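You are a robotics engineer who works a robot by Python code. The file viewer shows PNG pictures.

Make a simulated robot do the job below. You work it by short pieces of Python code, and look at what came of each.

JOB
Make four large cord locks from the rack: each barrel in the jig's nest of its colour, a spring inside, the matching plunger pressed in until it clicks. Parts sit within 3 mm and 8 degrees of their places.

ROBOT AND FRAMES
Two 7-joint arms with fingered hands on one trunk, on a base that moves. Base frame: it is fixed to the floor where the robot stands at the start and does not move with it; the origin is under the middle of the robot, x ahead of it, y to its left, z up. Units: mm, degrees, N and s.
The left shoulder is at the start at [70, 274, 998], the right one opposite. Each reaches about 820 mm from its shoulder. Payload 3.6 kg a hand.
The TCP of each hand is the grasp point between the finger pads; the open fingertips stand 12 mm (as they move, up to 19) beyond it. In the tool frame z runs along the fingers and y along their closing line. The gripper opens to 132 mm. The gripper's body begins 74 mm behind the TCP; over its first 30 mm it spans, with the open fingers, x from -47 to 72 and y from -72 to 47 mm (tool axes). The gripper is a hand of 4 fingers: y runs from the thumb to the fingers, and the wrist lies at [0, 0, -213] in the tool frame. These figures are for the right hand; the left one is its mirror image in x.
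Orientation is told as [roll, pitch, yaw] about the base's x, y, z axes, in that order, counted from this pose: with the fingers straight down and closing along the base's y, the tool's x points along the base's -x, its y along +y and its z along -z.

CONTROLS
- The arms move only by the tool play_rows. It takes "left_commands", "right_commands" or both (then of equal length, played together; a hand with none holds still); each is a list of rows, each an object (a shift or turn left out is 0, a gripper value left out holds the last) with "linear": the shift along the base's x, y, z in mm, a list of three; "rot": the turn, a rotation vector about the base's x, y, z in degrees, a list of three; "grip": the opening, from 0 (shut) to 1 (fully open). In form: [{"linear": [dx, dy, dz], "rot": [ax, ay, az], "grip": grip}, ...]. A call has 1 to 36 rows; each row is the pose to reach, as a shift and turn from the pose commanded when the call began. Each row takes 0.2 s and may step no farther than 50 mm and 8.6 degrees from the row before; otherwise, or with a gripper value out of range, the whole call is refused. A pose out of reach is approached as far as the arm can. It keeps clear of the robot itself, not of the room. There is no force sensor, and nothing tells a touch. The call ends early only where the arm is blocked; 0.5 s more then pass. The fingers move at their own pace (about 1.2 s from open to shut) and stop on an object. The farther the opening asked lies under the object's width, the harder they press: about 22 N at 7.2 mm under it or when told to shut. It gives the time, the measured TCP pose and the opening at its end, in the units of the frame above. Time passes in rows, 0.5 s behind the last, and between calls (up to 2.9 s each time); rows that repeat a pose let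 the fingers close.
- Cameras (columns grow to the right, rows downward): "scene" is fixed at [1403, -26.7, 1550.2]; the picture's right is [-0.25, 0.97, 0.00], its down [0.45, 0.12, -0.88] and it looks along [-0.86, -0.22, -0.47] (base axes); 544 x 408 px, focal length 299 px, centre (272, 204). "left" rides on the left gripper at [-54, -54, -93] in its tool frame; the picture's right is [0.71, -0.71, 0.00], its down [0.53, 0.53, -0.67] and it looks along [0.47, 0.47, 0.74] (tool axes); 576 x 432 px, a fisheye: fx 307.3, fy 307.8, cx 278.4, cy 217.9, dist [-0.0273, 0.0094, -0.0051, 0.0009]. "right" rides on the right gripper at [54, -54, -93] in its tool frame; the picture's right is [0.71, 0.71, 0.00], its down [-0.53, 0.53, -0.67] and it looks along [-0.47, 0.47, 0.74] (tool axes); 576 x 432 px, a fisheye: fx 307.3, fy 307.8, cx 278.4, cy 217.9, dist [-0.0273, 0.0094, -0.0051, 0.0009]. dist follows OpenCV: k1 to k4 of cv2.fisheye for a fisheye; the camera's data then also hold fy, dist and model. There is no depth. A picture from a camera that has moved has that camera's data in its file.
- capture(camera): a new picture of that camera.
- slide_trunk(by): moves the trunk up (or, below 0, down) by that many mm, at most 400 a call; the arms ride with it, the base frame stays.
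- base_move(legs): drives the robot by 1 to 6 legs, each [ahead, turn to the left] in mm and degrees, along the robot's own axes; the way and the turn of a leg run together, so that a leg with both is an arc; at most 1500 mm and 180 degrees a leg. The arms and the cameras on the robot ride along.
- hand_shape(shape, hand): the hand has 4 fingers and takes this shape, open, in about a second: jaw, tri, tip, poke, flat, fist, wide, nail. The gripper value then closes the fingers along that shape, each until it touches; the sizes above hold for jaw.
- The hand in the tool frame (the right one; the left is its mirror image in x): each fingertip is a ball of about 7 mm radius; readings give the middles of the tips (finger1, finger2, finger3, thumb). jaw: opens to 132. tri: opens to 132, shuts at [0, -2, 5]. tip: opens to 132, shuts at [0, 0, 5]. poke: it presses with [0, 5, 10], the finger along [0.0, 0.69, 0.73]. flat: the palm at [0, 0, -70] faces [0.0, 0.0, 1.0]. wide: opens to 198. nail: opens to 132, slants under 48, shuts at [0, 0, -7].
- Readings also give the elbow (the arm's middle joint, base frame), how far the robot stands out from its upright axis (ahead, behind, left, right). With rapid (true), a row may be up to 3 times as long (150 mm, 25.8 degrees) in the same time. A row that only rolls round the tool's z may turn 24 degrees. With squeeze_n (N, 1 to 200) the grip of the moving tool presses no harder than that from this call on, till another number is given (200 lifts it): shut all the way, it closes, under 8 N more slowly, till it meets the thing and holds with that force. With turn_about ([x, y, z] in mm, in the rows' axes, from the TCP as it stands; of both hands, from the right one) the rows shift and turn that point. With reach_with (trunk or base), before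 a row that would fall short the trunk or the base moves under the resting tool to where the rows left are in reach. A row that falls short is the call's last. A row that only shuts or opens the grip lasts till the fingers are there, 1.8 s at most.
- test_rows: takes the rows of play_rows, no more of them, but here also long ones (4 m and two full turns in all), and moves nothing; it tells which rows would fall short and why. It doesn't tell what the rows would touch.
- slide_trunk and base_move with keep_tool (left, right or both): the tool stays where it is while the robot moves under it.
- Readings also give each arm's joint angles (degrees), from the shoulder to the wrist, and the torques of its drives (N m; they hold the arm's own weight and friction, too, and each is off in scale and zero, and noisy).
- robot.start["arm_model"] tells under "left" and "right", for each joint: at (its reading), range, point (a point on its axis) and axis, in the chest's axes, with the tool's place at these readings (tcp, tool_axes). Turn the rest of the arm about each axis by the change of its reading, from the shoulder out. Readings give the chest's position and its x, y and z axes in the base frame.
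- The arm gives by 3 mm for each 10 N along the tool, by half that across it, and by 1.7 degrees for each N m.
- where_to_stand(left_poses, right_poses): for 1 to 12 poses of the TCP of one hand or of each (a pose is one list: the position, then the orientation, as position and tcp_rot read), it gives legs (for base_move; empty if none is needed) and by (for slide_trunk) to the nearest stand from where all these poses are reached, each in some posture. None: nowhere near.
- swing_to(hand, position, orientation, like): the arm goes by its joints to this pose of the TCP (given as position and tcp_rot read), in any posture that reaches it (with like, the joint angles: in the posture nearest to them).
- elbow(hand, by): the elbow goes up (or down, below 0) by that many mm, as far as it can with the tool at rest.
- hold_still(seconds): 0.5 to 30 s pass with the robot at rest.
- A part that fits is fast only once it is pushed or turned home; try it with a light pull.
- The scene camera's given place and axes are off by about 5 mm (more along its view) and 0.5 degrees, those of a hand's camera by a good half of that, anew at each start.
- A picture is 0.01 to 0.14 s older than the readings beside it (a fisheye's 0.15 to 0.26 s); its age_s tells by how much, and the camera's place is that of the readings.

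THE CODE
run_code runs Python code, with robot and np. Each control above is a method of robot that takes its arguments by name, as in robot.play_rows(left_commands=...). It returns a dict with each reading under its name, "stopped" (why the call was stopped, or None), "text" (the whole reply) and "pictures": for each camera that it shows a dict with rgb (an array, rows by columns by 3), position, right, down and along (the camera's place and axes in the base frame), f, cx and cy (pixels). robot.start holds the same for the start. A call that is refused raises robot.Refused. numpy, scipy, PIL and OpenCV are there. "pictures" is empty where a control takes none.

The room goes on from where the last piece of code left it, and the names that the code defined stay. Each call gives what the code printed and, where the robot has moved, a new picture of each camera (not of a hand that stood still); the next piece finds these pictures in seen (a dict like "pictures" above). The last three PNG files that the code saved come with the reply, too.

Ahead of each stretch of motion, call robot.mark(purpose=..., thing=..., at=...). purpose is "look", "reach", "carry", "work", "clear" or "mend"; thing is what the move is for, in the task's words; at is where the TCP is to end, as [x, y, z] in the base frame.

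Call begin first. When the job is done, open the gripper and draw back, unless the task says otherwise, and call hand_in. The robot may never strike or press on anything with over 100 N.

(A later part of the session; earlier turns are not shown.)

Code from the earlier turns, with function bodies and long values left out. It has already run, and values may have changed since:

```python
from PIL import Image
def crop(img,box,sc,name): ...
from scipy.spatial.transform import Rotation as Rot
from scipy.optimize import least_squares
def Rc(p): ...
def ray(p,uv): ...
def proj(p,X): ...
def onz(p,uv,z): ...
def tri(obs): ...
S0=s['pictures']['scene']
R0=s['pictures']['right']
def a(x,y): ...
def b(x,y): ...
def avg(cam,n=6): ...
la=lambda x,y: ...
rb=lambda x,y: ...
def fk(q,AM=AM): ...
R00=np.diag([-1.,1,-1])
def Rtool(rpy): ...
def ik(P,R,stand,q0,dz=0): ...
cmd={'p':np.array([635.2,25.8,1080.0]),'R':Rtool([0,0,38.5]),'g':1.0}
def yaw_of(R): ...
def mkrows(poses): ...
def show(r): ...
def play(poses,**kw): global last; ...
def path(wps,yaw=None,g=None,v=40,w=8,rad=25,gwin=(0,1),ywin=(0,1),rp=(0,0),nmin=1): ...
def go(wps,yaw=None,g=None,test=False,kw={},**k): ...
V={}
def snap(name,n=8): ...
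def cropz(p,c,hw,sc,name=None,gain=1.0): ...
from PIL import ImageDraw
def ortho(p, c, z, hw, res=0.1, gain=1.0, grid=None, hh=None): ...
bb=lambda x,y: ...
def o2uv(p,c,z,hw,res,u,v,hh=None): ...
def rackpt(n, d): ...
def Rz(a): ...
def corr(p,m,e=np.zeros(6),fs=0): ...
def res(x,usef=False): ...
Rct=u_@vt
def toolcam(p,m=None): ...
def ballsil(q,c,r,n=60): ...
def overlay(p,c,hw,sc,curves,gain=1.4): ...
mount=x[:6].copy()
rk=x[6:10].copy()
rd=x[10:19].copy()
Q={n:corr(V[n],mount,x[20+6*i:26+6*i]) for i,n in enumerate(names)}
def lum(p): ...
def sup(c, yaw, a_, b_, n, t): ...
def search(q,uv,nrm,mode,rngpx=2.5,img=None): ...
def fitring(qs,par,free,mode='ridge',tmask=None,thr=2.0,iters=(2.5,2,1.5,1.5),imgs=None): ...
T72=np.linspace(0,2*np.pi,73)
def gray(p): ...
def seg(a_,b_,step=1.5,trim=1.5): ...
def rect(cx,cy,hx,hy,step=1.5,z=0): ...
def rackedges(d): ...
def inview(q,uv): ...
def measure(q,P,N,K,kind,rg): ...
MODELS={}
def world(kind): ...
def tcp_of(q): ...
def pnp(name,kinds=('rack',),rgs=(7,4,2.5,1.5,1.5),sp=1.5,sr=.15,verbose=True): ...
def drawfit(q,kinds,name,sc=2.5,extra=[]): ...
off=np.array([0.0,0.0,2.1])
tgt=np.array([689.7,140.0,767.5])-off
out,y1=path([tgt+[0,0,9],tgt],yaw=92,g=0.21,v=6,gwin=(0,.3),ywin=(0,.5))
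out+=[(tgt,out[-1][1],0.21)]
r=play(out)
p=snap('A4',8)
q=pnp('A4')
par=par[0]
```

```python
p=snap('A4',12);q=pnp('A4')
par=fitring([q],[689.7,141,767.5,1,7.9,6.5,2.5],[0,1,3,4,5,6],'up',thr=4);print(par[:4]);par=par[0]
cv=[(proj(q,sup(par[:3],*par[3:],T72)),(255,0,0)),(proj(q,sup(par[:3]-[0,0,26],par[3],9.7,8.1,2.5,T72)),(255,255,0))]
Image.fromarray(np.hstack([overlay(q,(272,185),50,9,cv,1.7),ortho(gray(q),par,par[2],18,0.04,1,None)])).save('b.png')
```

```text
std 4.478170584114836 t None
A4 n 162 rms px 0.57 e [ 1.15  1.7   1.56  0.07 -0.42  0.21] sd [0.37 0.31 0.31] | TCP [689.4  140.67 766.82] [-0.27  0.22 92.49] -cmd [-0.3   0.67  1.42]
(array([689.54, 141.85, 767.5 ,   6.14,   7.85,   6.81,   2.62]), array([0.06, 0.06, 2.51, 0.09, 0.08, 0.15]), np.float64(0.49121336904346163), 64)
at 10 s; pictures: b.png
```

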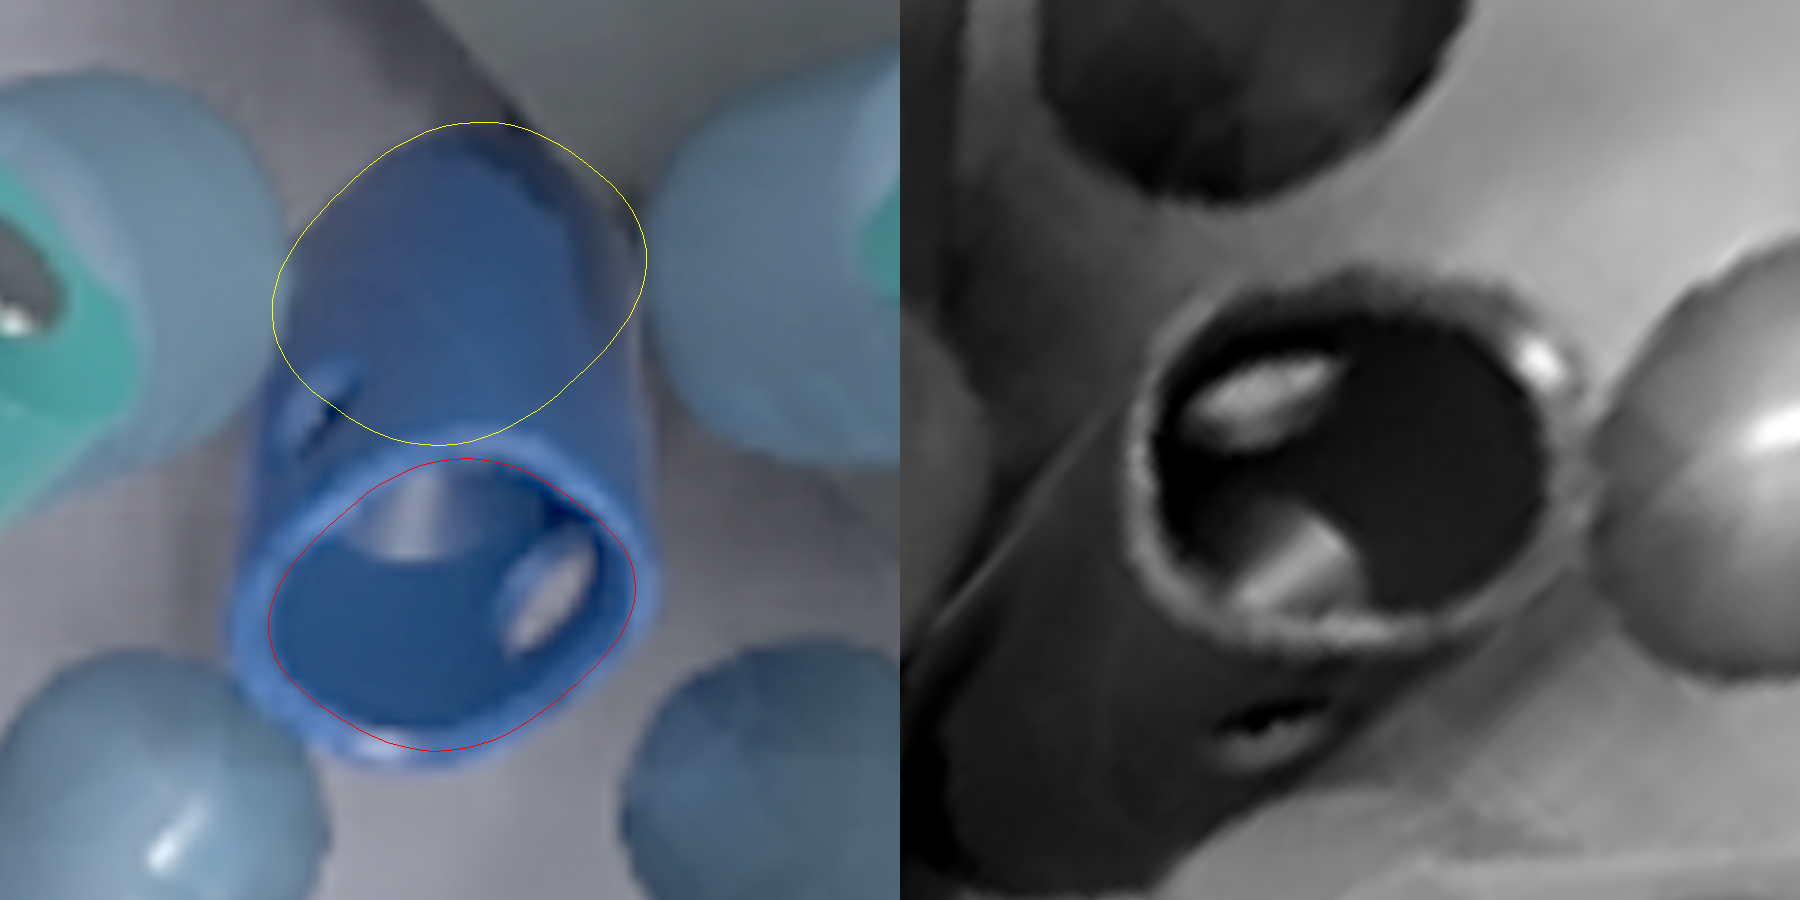

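```python
print(fitring([Q[k] for k in ['A1','A2','A3','A4']],[689.7,140,768,2,7.9,6.5,2.5],[0,1,2,3,4,5,6],'up',thr=5)[:4])
robot.mark(purpose="reach",thing="blue barrel",at=[689.7,140.0,767.5])
r=play([(cmd['p'],cmd['R'],0.0)]*2,squeeze_n=7)
p=snap('A5',12);q=pnp('A5')
Image.fromarray(np.hstack([cropz(V[k],(272,190),60,7,gain=1.6) for k in ['A4','A5']])).save('b.png')
```

```text
(array([689.82, 139.88, 767.87,  -0.83,   7.87,   6.5 ,   2.5 ]), array([0.06, 0.08, 0.14, 1.4 , 0.07, 0.05, 0.09]), np.float64(0.4701277764443185), 228)
t 11.6 stop None | pos [687.8, 139.4, 767.7] rot [0.2, 0.2, 92.5] w 14.9 | cmd [689.7 140.  765.4] [ 0.  0. 92.]
  tips [[15.0, -0.1, 5.0], [-0.2, 11.9, 4.9], [-13.8, 0.1, 5.2], [-0.4, -13.3, 5.0]] q [95.8, 57.7, -87.4, 82.7, -79.2, 79.5, 79.6] tq [14.49, 4.16, 5.13, -1.0, 0.02, 0.2, 0.03]
std 3.308412500824997 t None
A5 n 169 rms px 0.61 e [ 1.39  2.08  1.59  0.04 -0.35  0.25] sd [0.41 0.31 0.35] | TCP [689.52 140.88 767.09] [-0.2   0.24 92.52] -cmd [-0.18  0.88  1.69]
at 12 s; pictures: scene, right, b.png
```

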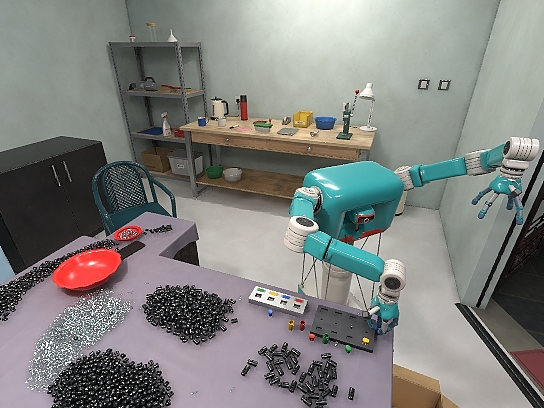

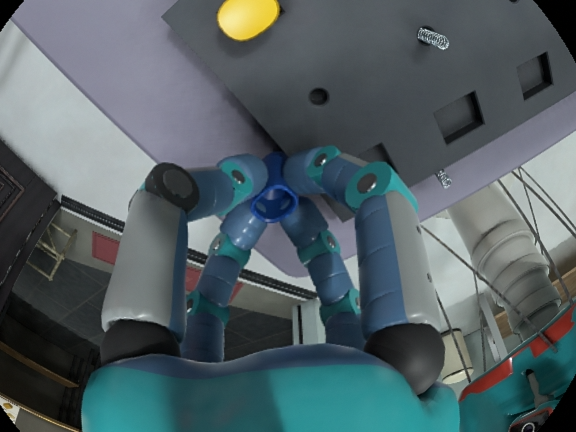

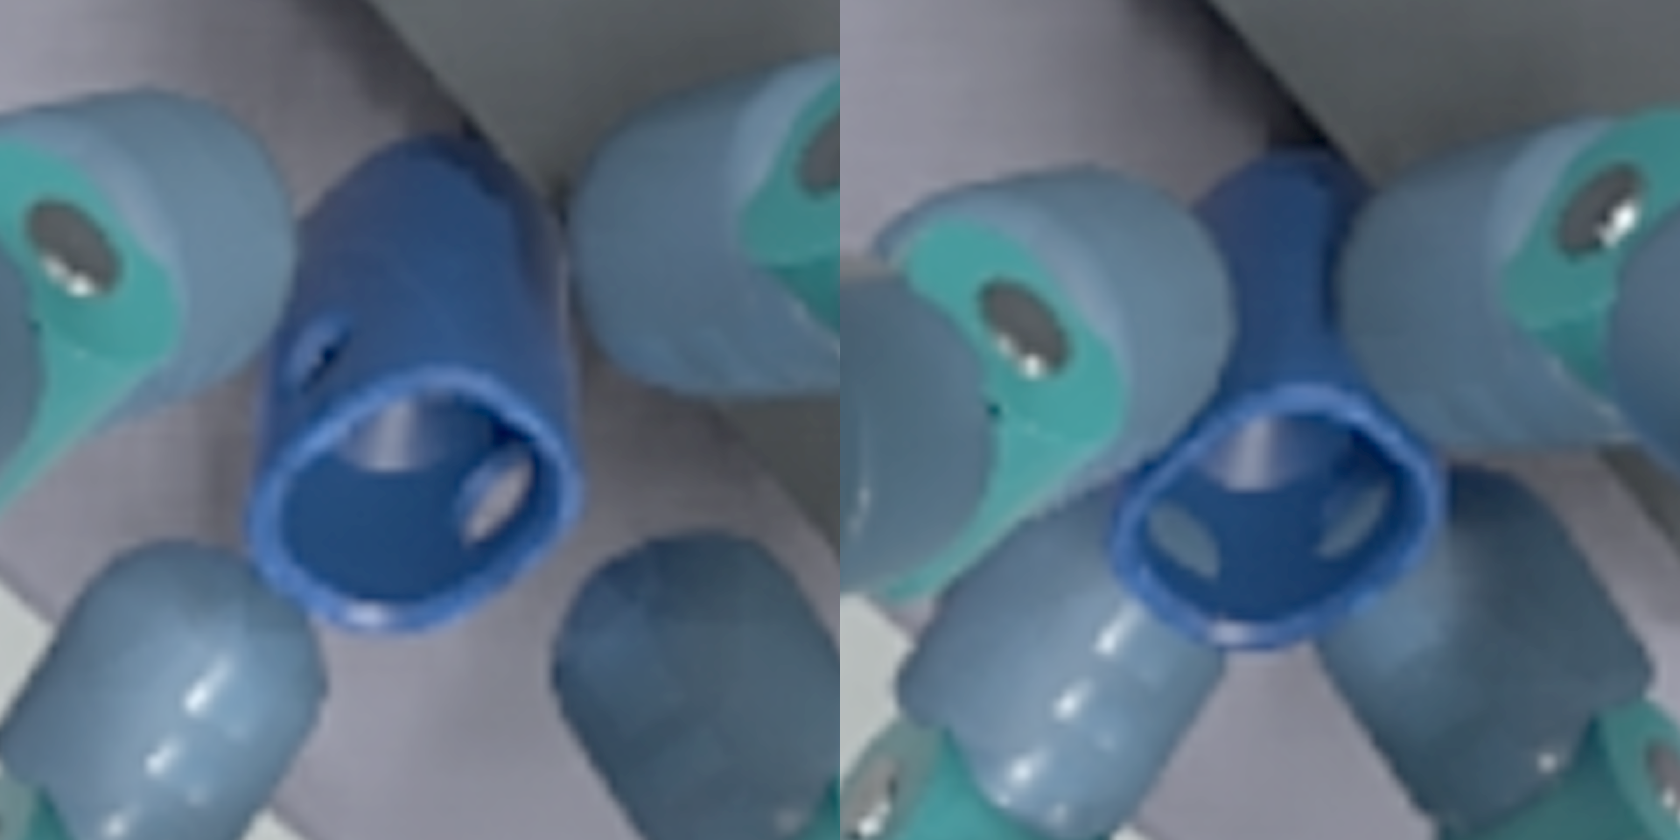

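```python
qt=toolcam(V['A5'])
def held(p,par0,free=(0,1,3),thr=4,mode='up'):
    qt=toolcam(p)
    # work in a z-up copy of the tool frame (the yaw-0 pose), origin at the TCP
    q=dict(qt);q['position']=R00@qt['position'];q['right'],q['down'],q['along']=(R00@Rc(qt)).T
    par,sd,rm,n,M=fitring([q],par0,free,mode,thr=thr,iters=(4,2.5,1.5,1.5))
    return q,par,sd,rm,n
qh,par,sd,rm,n=held(V['A5'],[0,0,0.8,-90,7.9,6.5,2.5]);print(par,sd,rm,n)
for k,(pa,pb) in {'g':((198,178),(215,256)),'y':((286,202),(338,367)),'b':((374,226),(455,474)),'r':((468,252),(563,570))}.items():
    print(k,tri([(S0,a(*pa)),(R0,b(*pb))]))
robot.mark(purpose="carry",thing="blue barrel",at=[662,-176,812])
p0=cmd['p'].copy()
wps=[p0+[0,0,50],[662,-176,815]]
go(wps,yaw=84,test=True)
r=go(wps,yaw=84,v=42,rad=25,ywin=(.3,1))
p=snap('B1',12)
Image.fromarray(p['rgb']).resize((1440,1080),Image.BICUBIC).save('a.png')
```

```text
[  1.04   1.17   0.8  -99.05   7.9    6.5    2.5 ] [0.06 0.07 2.21] 0.4731076802154456 61
g (array([ 645.12, -275.71,  762.64]), [array([ 0., -0.]), array([-0.1, -0. ])])
y (array([ 649.77, -228.43,  762.47]), [array([-0.1,  0. ]), array([0.2, 0.1])])
b (array([ 654.66, -181.46,  763.09]), [array([ 0., -0.]), array([-0., -0.])])
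r (array([ 659.33, -133.79,  762.43]), [array([-0.2,  0.1]), array([0.3, 0.1])])
12 every row is in reach
right fingertips at the last pose, as now bent (base frame): [[659.0, -192.0, 812.0], [649.0, -176.0, 812.0], [662.0, -163.0, 812.0], [674.0, -178.0, 812.0]]
t 14.5 stop None | pos [659.1, -177.1, 817.0] rot [0.2, 0.0, 84.2] w 13.4 | cmd [ 662. -176.  815.] [ 0.  0. 84.]
  tips [[15.0, -0.1, 5.0], [-0.2, 11.9, 4.9], [-14.2, -0.4, 6.7], [-0.4, -13.3, 5.0]] q [88.0, 116.0, -85.3, 120.1, -75.1, 78.5, 65.8] tq [4.55, 3.97, 4.93, -1.36, -0.01, 0.28, -0.08]
std 3.178020548445093 t None
at 15 s; pictures: scene, right, a.png
```

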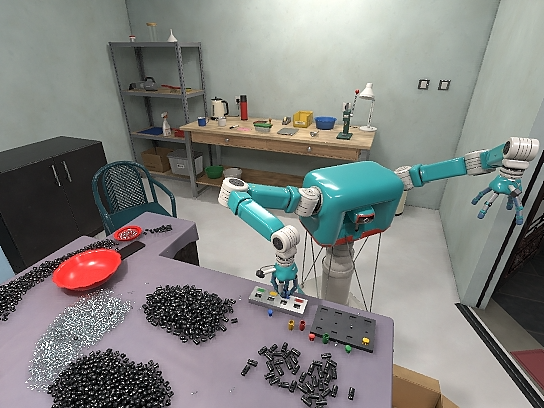

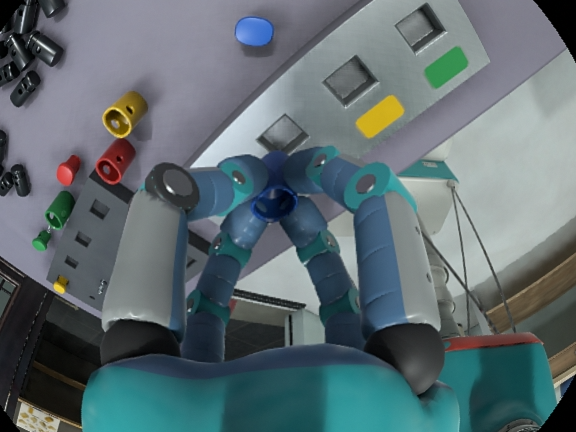

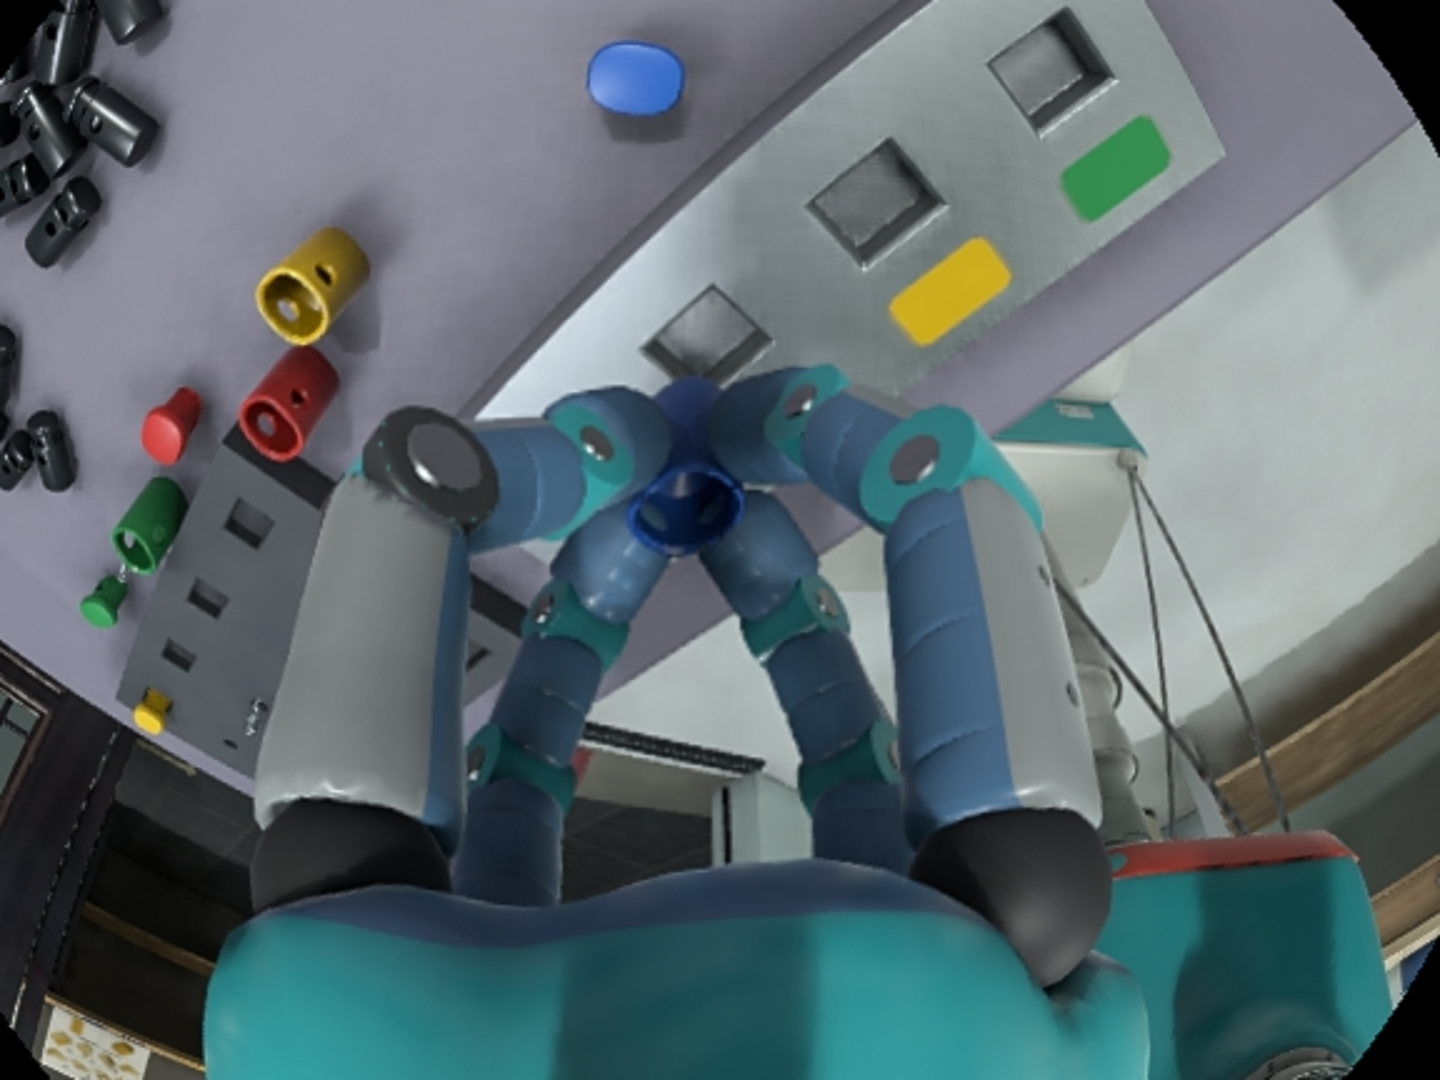

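```python
p=snap('B1',24)
q=pnp('B1')
drawfit(q,['rack'],'c.png')
Image.fromarray(ortho(q,(655,-235),763,85,0.1,1.0,10,hh=55)).save('a.png')
qh,par,sd,rm,n=held(V['B1'],[1,1,0.8,-92,7.9,6.5,2.5],thr=3);print(par,sd,rm,n)
qh5,par5,sd,rm,n=held(V['A5'],[1,1,0.8,-92,7.9,6.5,2.5],thr=3);print(par5,sd,rm,n)
qh4,par4,sd,rm,n=held(V['A4'],[1,1,0.8,-92,7.9,6.5,2.5],thr=3);print(par4,sd,rm,n)
Image.fromarray(np.hstack([ortho(qq,pp,0.8,14,0.05,1.7,None) for qq,pp in [(qh4,par4),(qh5,par5),(qh,par)]])).save('b.png')
```

```text
std 4.777902282072175 t None
B1 n 226 rms px 0.28 e [ 4.89  5.48  1.36  0.06 -0.03  0.47] sd [0.52 0.33 0.52] | TCP [ 664.35 -173.09  816.97] [ 0.06 -0.16 84.6 ] -cmd [2.35 2.91 1.97]
[  0.92   1.37   0.8  -96.39   7.9    6.5    2.5 ] [0.06 0.06 2.41] 0.45659142234602396 61
[  1.03   1.15   0.8  -98.91   7.9    6.5    2.5 ] [0.06 0.07 2.21] 0.4726037123675581 63
[  0.96  -0.52   0.8  -96.09   7.9    6.5    2.5 ] [0.07 0.08 2.58] 0.5313440845581273 64
at 15 s; pictures: c.png, a.png, b.png
```

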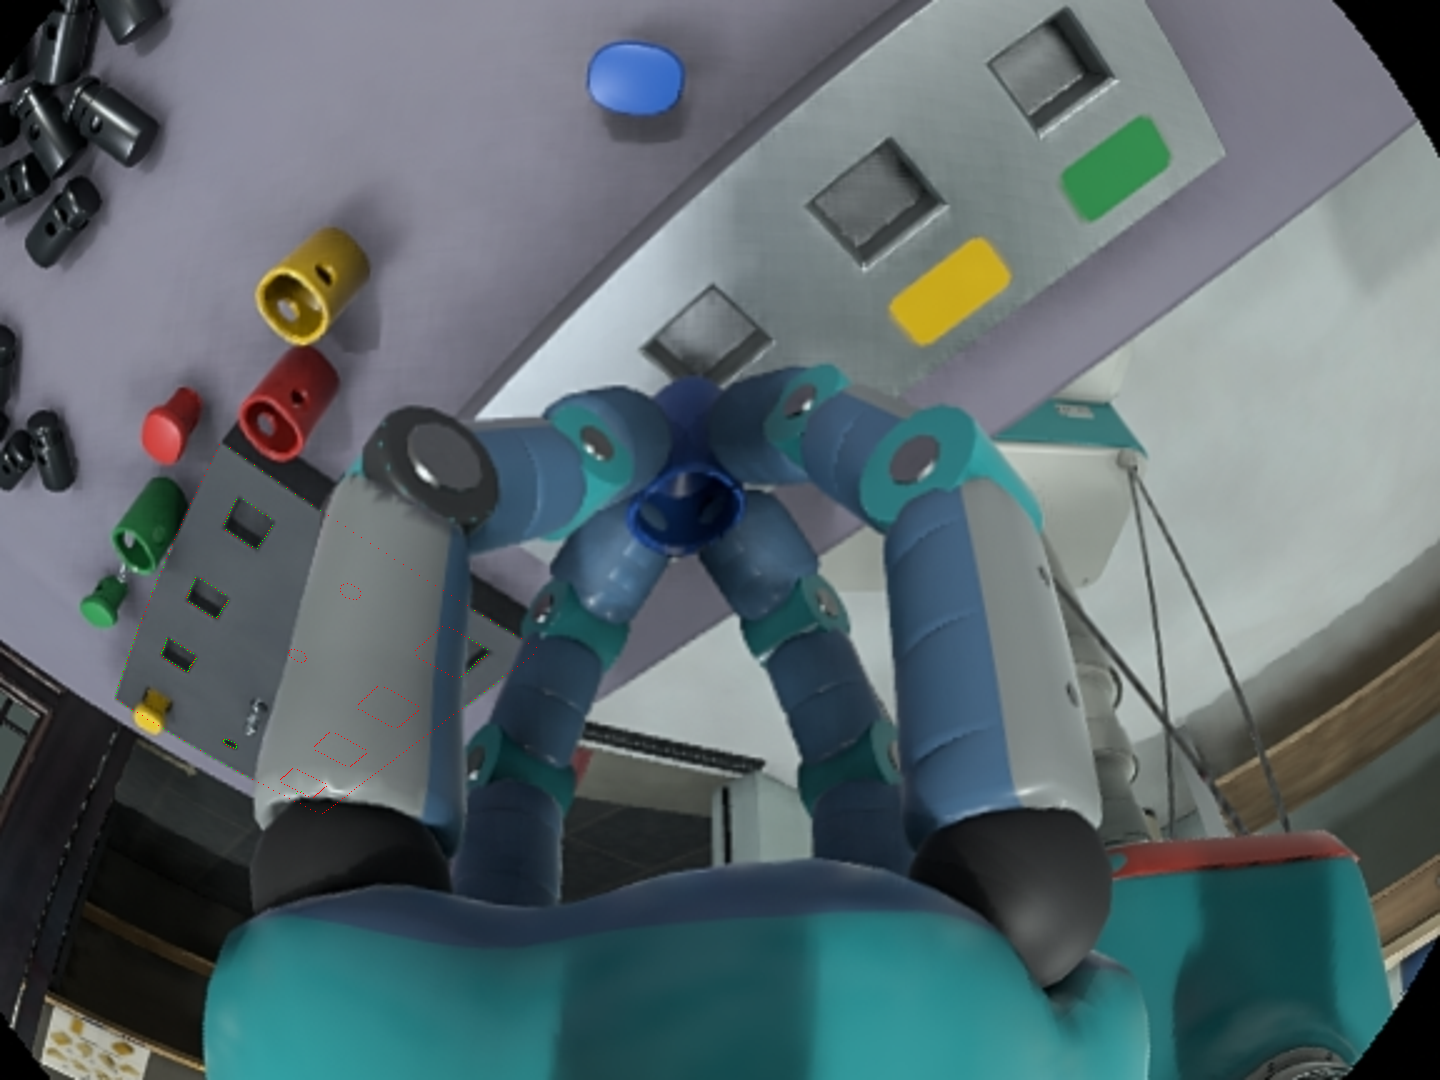

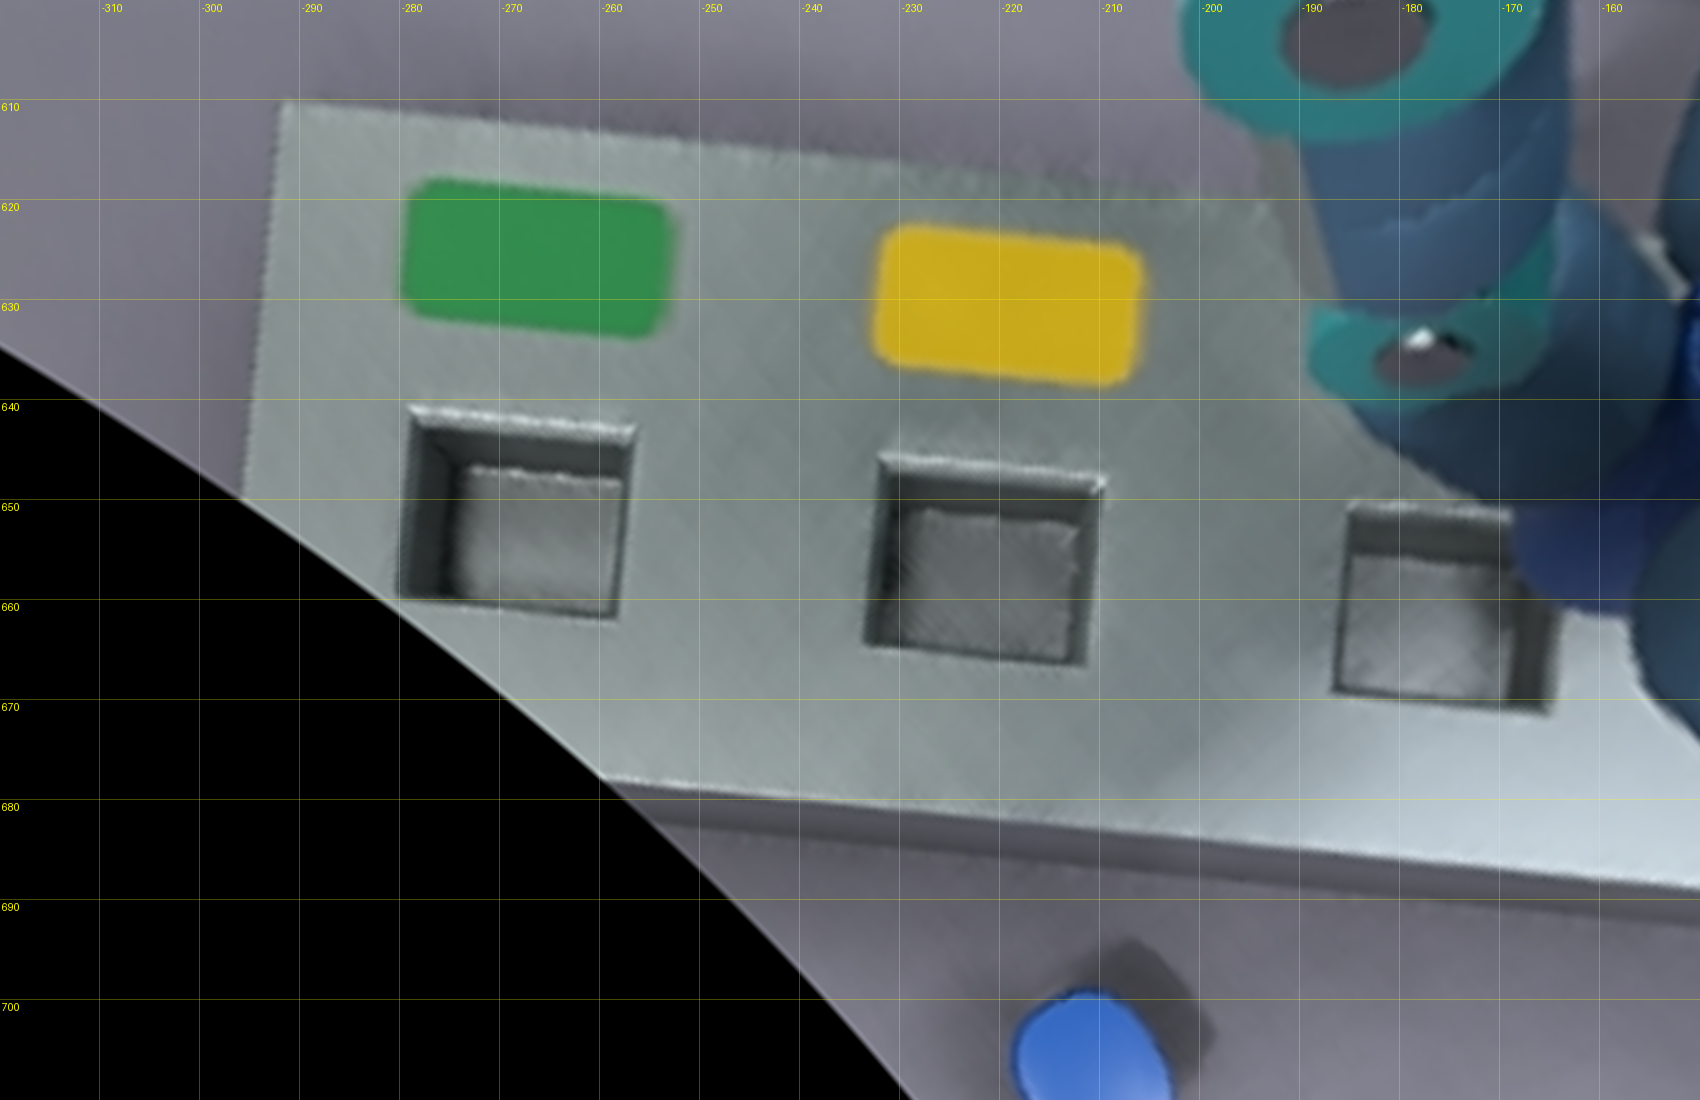

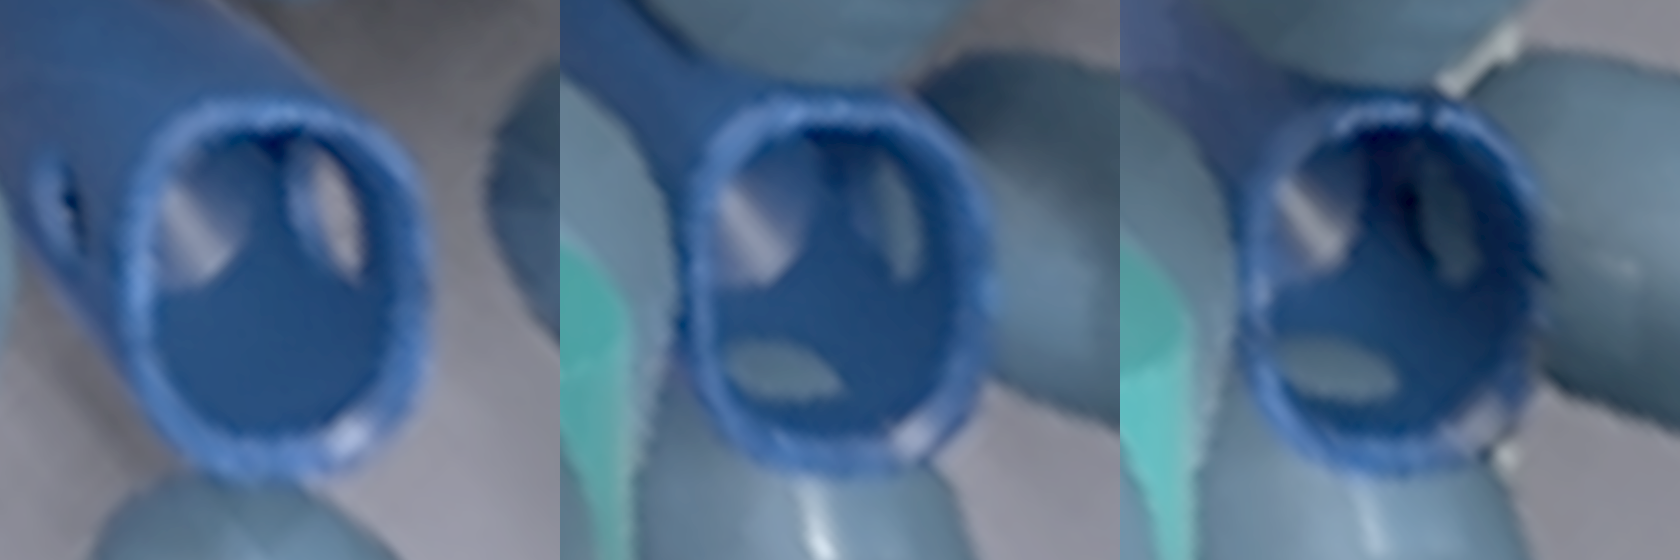

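```python
def jigedges(d):
    # d: pitch, nest hx, nest hy, label x, label hx, label hy, outer cx, outer hx, outer hy
    P=[];N=[];K=[]
    p_,n_=rectn(d[6],0,d[7],d[8],20,60);P.append(p_);N.append(n_);K+=[0]*len(p_)
    for i in range(1,5):
        y=(i-2.5)*d[0]
        p_,n_=rectn(0,y,d[1],d[2],10,12);P.append(p_);N.append(-n_);K+=[1]*len(p_)
        p_,n_=rectn(d[3],y,d[4],d[5],5,12,3.5);P.append(p_);N.append(-n_);K+=[1+i]*len(p_)
    return np.vstack(P),np.vstack(N),np.array(K)
def rectn(cx,cy,hx,hy,nx,ny,trim=1.8):
    xs=np.linspace(-hx+trim,hx-trim,nx);ys=np.linspace(-hy+trim,hy-trim,ny)
    P=np.vstack([np.c_[xs,0*xs-hy],np.c_[xs,0*xs+hy],np.c_[0*ys-hx,ys],np.c_[0*ys+hx,ys]])+[cx,cy]
    N=np.vstack([np.tile([0,-1.],(nx,1)),np.tile([0,1.],(nx,1)),np.tile([-1.,0],(ny,1)),np.tile([1.,0],(ny,1))])
    return np.c_[P,0*P[:,0]],np.c_[N,0*N[:,0]]
def rackedges(d):
    P=[];N=[];K=[]
    p_,n_=rectn(0,0,d[7],d[8],36,58);P.append(p_);N.append(n_);K+=[0]*len(p_)
    for i in range(1,5):
        y=(i-2.5)*d[0]
        for cx,hx,hy in [(-d[1],d[3],d[4])]+([(d[2],d[5],d[6])] if i<4 else []):
            p_,n_=rectn(cx,y,hx,hy,8,10);P.append(p_);N.append(-n_);K+=[1]*len(p_)
        if i!=3:
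            t=np.linspace(0,2*np.pi,16,endpoint=False);n_=np.stack([np.cos(t),np.sin(t),0*t],-1)
            P.append(n_*3.55+[0,y,0]);N.append(-n_);K+=[1]*16
    return np.vstack(P),np.vstack(N),np.array(K)
measure_rack=measure
LABC={2:np.array([-1,1.3,-.3]),3:np.array([.5,.5,-1]),4:np.array([-.8,-.2,1]),5:np.array([1,-.5,-.5])}
def measure(q,P,N,K,kind,rg):
    if kind=='rack': return measure_rack(q,P,N,K,kind,rg)
    uv=proj(q,P);Tn=np.cross(N,[0,0,1.]);tg=proj(q,P+.1*Tn)-uv;tg/=np.linalg.norm(tg,axis=1)[:,None]
    nr=np.stack([tg[:,1],-tg[:,0]],-1);nr*=np.sign(((proj(q,P+.1*N)-uv)*nr).sum(1))[:,None]
    idx=np.where(inview(q,uv))[0]
    if len(idx)==0: return idx,np.zeros((0,2)),np.zeros((0,2))
    uv,nr,k=uv[idx],nr[idx],K[idx]
    m,st=search(q,uv,nr,'down',rg);rgb=q['rgb'].astype(float)
    def col(m,s):
        i=np.clip(np.round(m+nr*s).astype(int),0,[575,431]);return rgb[i[:,1],i[:,0]]
    sat=lambda c:(c.max(1)-c.min(1))/(c.max(1)+10)
    for kk,w in LABC.items():
        o=k==kk
        if o.any():
            m[o],s2=search(q,uv[o],nr[o],'up',rg,rgb@w);st[o]=s2*.6
    view=(q['position']-P[idx]);view/=np.linalg.norm(view,axis=1)[:,None]
    c=col(m,-3.5);c2=col(m,3);c1=col(m,1)
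    good=(sat(c)<.2)&(c.mean(1)>90)&(st>5)
    good&=np.where(k>=2,sat(c2)>.45,sat(c2)<.25)
    # nest rims: only where the chamfer is dark, i.e. it faces away from the camera or sideways
    good&=np.where(k==1,((view*N[idx]).sum(1)<0.08)&(c1.mean(1)<c.mean(1)-12),True)
    return idx[good],m[good],nr[good]
jg=np.array([659.5,-199,760,-5.8]);jd=np.array([47.7,9.9,11.5,-26.5,7.2,13.6,-8,34.5,99])
MODELS['rack']=(rk,rd,rackedges);MODELS['jig']=(jg,jd,jigedges)
q=Q['B1'];q['meas']=measure(q,*world('jig'),'jig',4)[1]
drawfit(q,['jig'],'a.png')
```

```text
at 15 s; pictures: a.png
```

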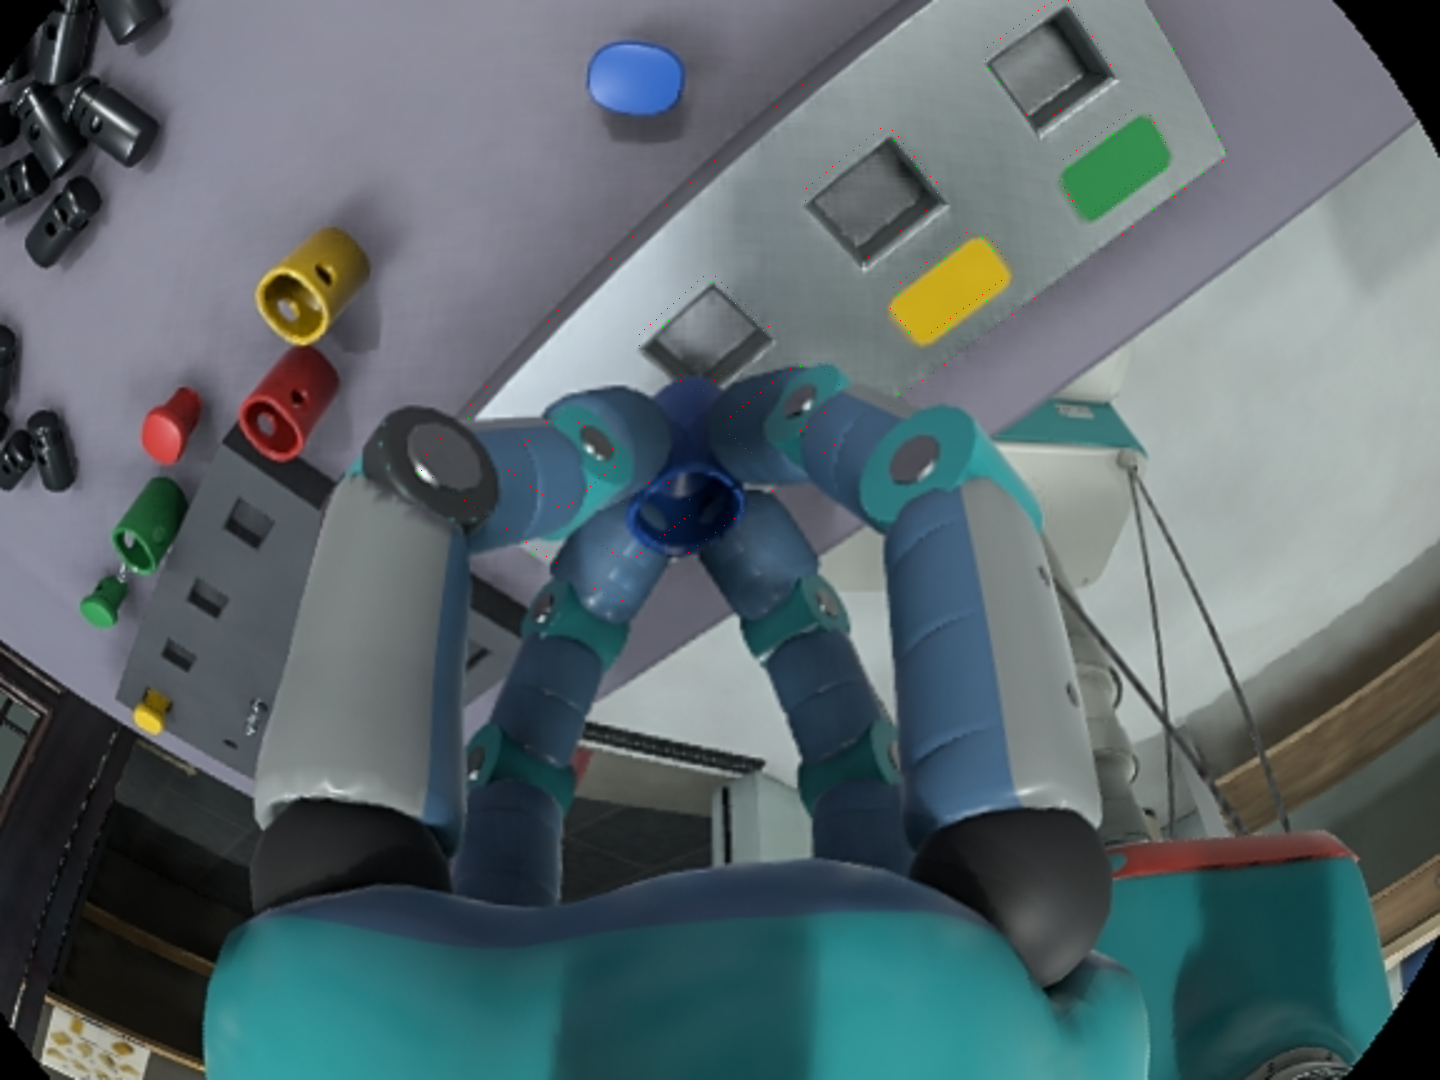

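```python
jg=np.array([657.3,-199.3,760,-5.8]);MODELS['jig']=(jg,jd,jigedges)
def setpose(p,T,R,m=None):
    qt=toolcam(p,m);q=dict(p);q['position']=T+R@qt['position'];q['right'],q['down'],q['along']=(R@Rc(qt)).T;q['T']=T;q['TR']=R;return q
def nominal(p):
    R=Rc(p)@Rct.T;return p['position']-R@np.array([54.,-54,-93]),R
POSE={}
for n in ['A1','A2','A3','A4','A5','B1']: POSE[n]=(Q[n]['T'],Q[n]['TR'])
POSE['R2']=tcp_of(Q['R2']);POSE['R0']=nominal(V['R0']);POSE['R0']=(POSE['R0'][0]+[4,4,0],POSE['R0'][1])
coff=np.array([0,0,2.,0,0,0])
def rv(R): return Rot.from_matrix(R).as_rotvec(degrees=True)
def ba(views,rgs=(3,2,1.5),mprior=None,verbose=True):
    global mount,rk,rd,jg,jd,coff
    from scipy.sparse import lil_matrix
    for rg in rgs:
        M={}
        for n in views:
            q=setpose(V[n],*POSE[n]);M[n]={k:measure(q,*world(k),k,rg) for k in ['rack','jig']}
        base={n:POSE[n] for n in views};nom={n:nominal(V[n]) for n in views}
        x0=np.r_[mount,rk,rd,jg,jd[1:],coff,np.zeros(6*len(views))]
        def unpack(x): return x[:6],x[6:10],x[10:19],x[19:23],np.r_[x[10],x[23:31]],x[31:37]
        def f(x):
            m,rk_,rd_,jg_,jd_,co=unpack(x)
            W={'rack':rackedges(rd_)[0]@Rz(rk_[3]).T+rk_[:3],'jig':jigedges(jd_)[0]@Rz(jg_[3]).T+jg_[:3]}
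            out=[m[:3]/2.5,m[3:]/.3,(x[23:31]-jd[1:])/3,co[:3]/3,co[3:]/.3]
            if mprior is not None: out.append(mprior(m))
            for i,n in enumerate(views):
                e=x[37+6*i:43+6*i];T=base[n][0]+e[:3];R=Rot.from_rotvec(e[3:],degrees=True).as_matrix()@base[n][1]
                q=setpose(V[n],T,R,m);p=V[n]
                for k in W:
                    idx,mm,nr=M[n][k]
                    if len(idx):
                        d=((proj(q,W[k][idx])-mm)*nr).sum(1)/.35
                        out.append(np.sign(d)*np.sqrt(2*(np.sqrt(1+d*d)-1))*.5)
                lo=3 if n=='R0' else 1
                out+=[(T-nom[n][0])/(1.3*lo),rv(R@nom[n][1].T)/(.25*lo**.5)]
                if 'cmdp' in p and not p.get('touch'):
                    out+=[(T-p['tcp'])/1.5,rv(R@Rtool(p['rot']).T)/.25,(T-p['cmdp']-co[:3])/.7,(rv(R@p['cmdR'].T)-co[3:])/.25]
            return np.concatenate(out)
        r=least_squares(f,x0,method='lm' if False else 'trf',max_nfev=8);x=r.x
        mount,rk,rd,jg,jd,coff=[np.array(v) for v in unpack(x)]
        MODELS['rack']=(rk,rd,rackedges);MODELS['jig']=(jg,jd,jigedges)
        for i,n in enumerate(views):
            e=x[37+6*i:43+6*i];POSE[n]=(base[n][0]+e[:3],Rot.from_rotvec(e[3:],degrees=True).as_matrix()@base[n][1])
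    sd=np.sqrt(np.diag(np.linalg.inv(r.jac.T@r.jac)))
    for n in views:
        Q[n]=setpose(V[n],*POSE[n]);Q[n]['meas']=np.vstack([M[n][k][1] for k in M[n]])
        rms=[round(float(np.std(((proj(Q[n],world(k)[0][M[n][k][0]])-M[n][k][1])*M[n][k][2]).sum(1))),2) if len(M[n][k][0])>2 else None for k in M[n]]
        if verbose: print(n,[len(M[n][k][0]) for k in M[n]],rms,'T',POSE[n][0],yaw_of(POSE[n][1]),'-nom',POSE[n][0]-nom[n][0],'-cmd',POSE[n][0]-V[n]['cmdp'] if 'cmdp' in V[n] else '')
    print('mount',mount,sd[:6]);print('rack',rk,sd[6:10],rd,sd[10]);print('jig',jg,sd[19:23],jd);print('coff',coff)
import time;t0=time.time()
ba(['R0','R2','A1','A2','A3','A4','B1'],rgs=(4,3,2,1.5));print(time.time()-t0)
drawfit(Q['B1'],['jig','rack'],'a.png');drawfit(Q['R0'],['jig','rack'],'b.png')
```

```text
R0 [402, 361] [0.3, 0.29] T [ 448.93 -322.67 1079.83] [0.21 0.06 0.13] -nom [ 1.19 -0.41  1.26] -cmd 
R2 [341, 0] [0.25, None] T [ 634.26   26.33 1079.52] [ 0.18  0.11 38.62] -nom [-1.4  -0.5   0.69] -cmd 
A1 [244, 0] [0.35, None] T [679.63  83.2  851.77] [-0.01  0.09 38.59] -nom [-0.55  1.22 -1.92] -cmd [-0.37 -1.8   1.77]
A2 [178, 0] [0.34, None] T [688.91 128.33 826.87] [ 0.26  0.23 83.59] -nom [-1.85 -0.96  1.18] -cmd [-1.09 -1.67  1.87]
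A3 [133, 0] [0.35, None] T [688.19 140.92 784.14] [ 0.11  0.18 92.95] -nom [-0.31 -0.53  0.15] -cmd [-1.21 -1.08  1.24]
A4 [137, 0] [0.43, None] T [688.36 139.21 766.41] [ 0.09  0.12 92.35] -nom [0.6  0.16 0.83] -cmd [-1.34 -0.79  1.01]
B1 [217, 210] [0.32, 0.22] T [ 660.61 -177.21  816.62] [ 0.07 -0.03 84.34] -nom [0.71 1.09 1.06] -cmd [-1.39 -1.21  1.62]
mount [-0.56 -0.32 -0.24  0.08 -0.11  0.15] [0.82 1.77 1.93 0.1  0.12 0.12]
rack [700.13  30.47 750.94  -5.97] [0.81 0.82 2.56 0.12] [48.   39.88 40.02  9.23 11.13  7.1   8.7  60.43 96.55] 0.09973705053966783
jig [ 656.99 -202.45  759.73   -6.1 ] [0.96 0.97 2.58 0.13] [ 48.     9.92  11.5  -26.06   7.08  13.29  -6.8   32.87  99.9 ]
coff [-1.07 -1.3   1.49 -0.09  0.1   0.06]
19.309523105621338
at 15 s; pictures: a.png, b.png
```

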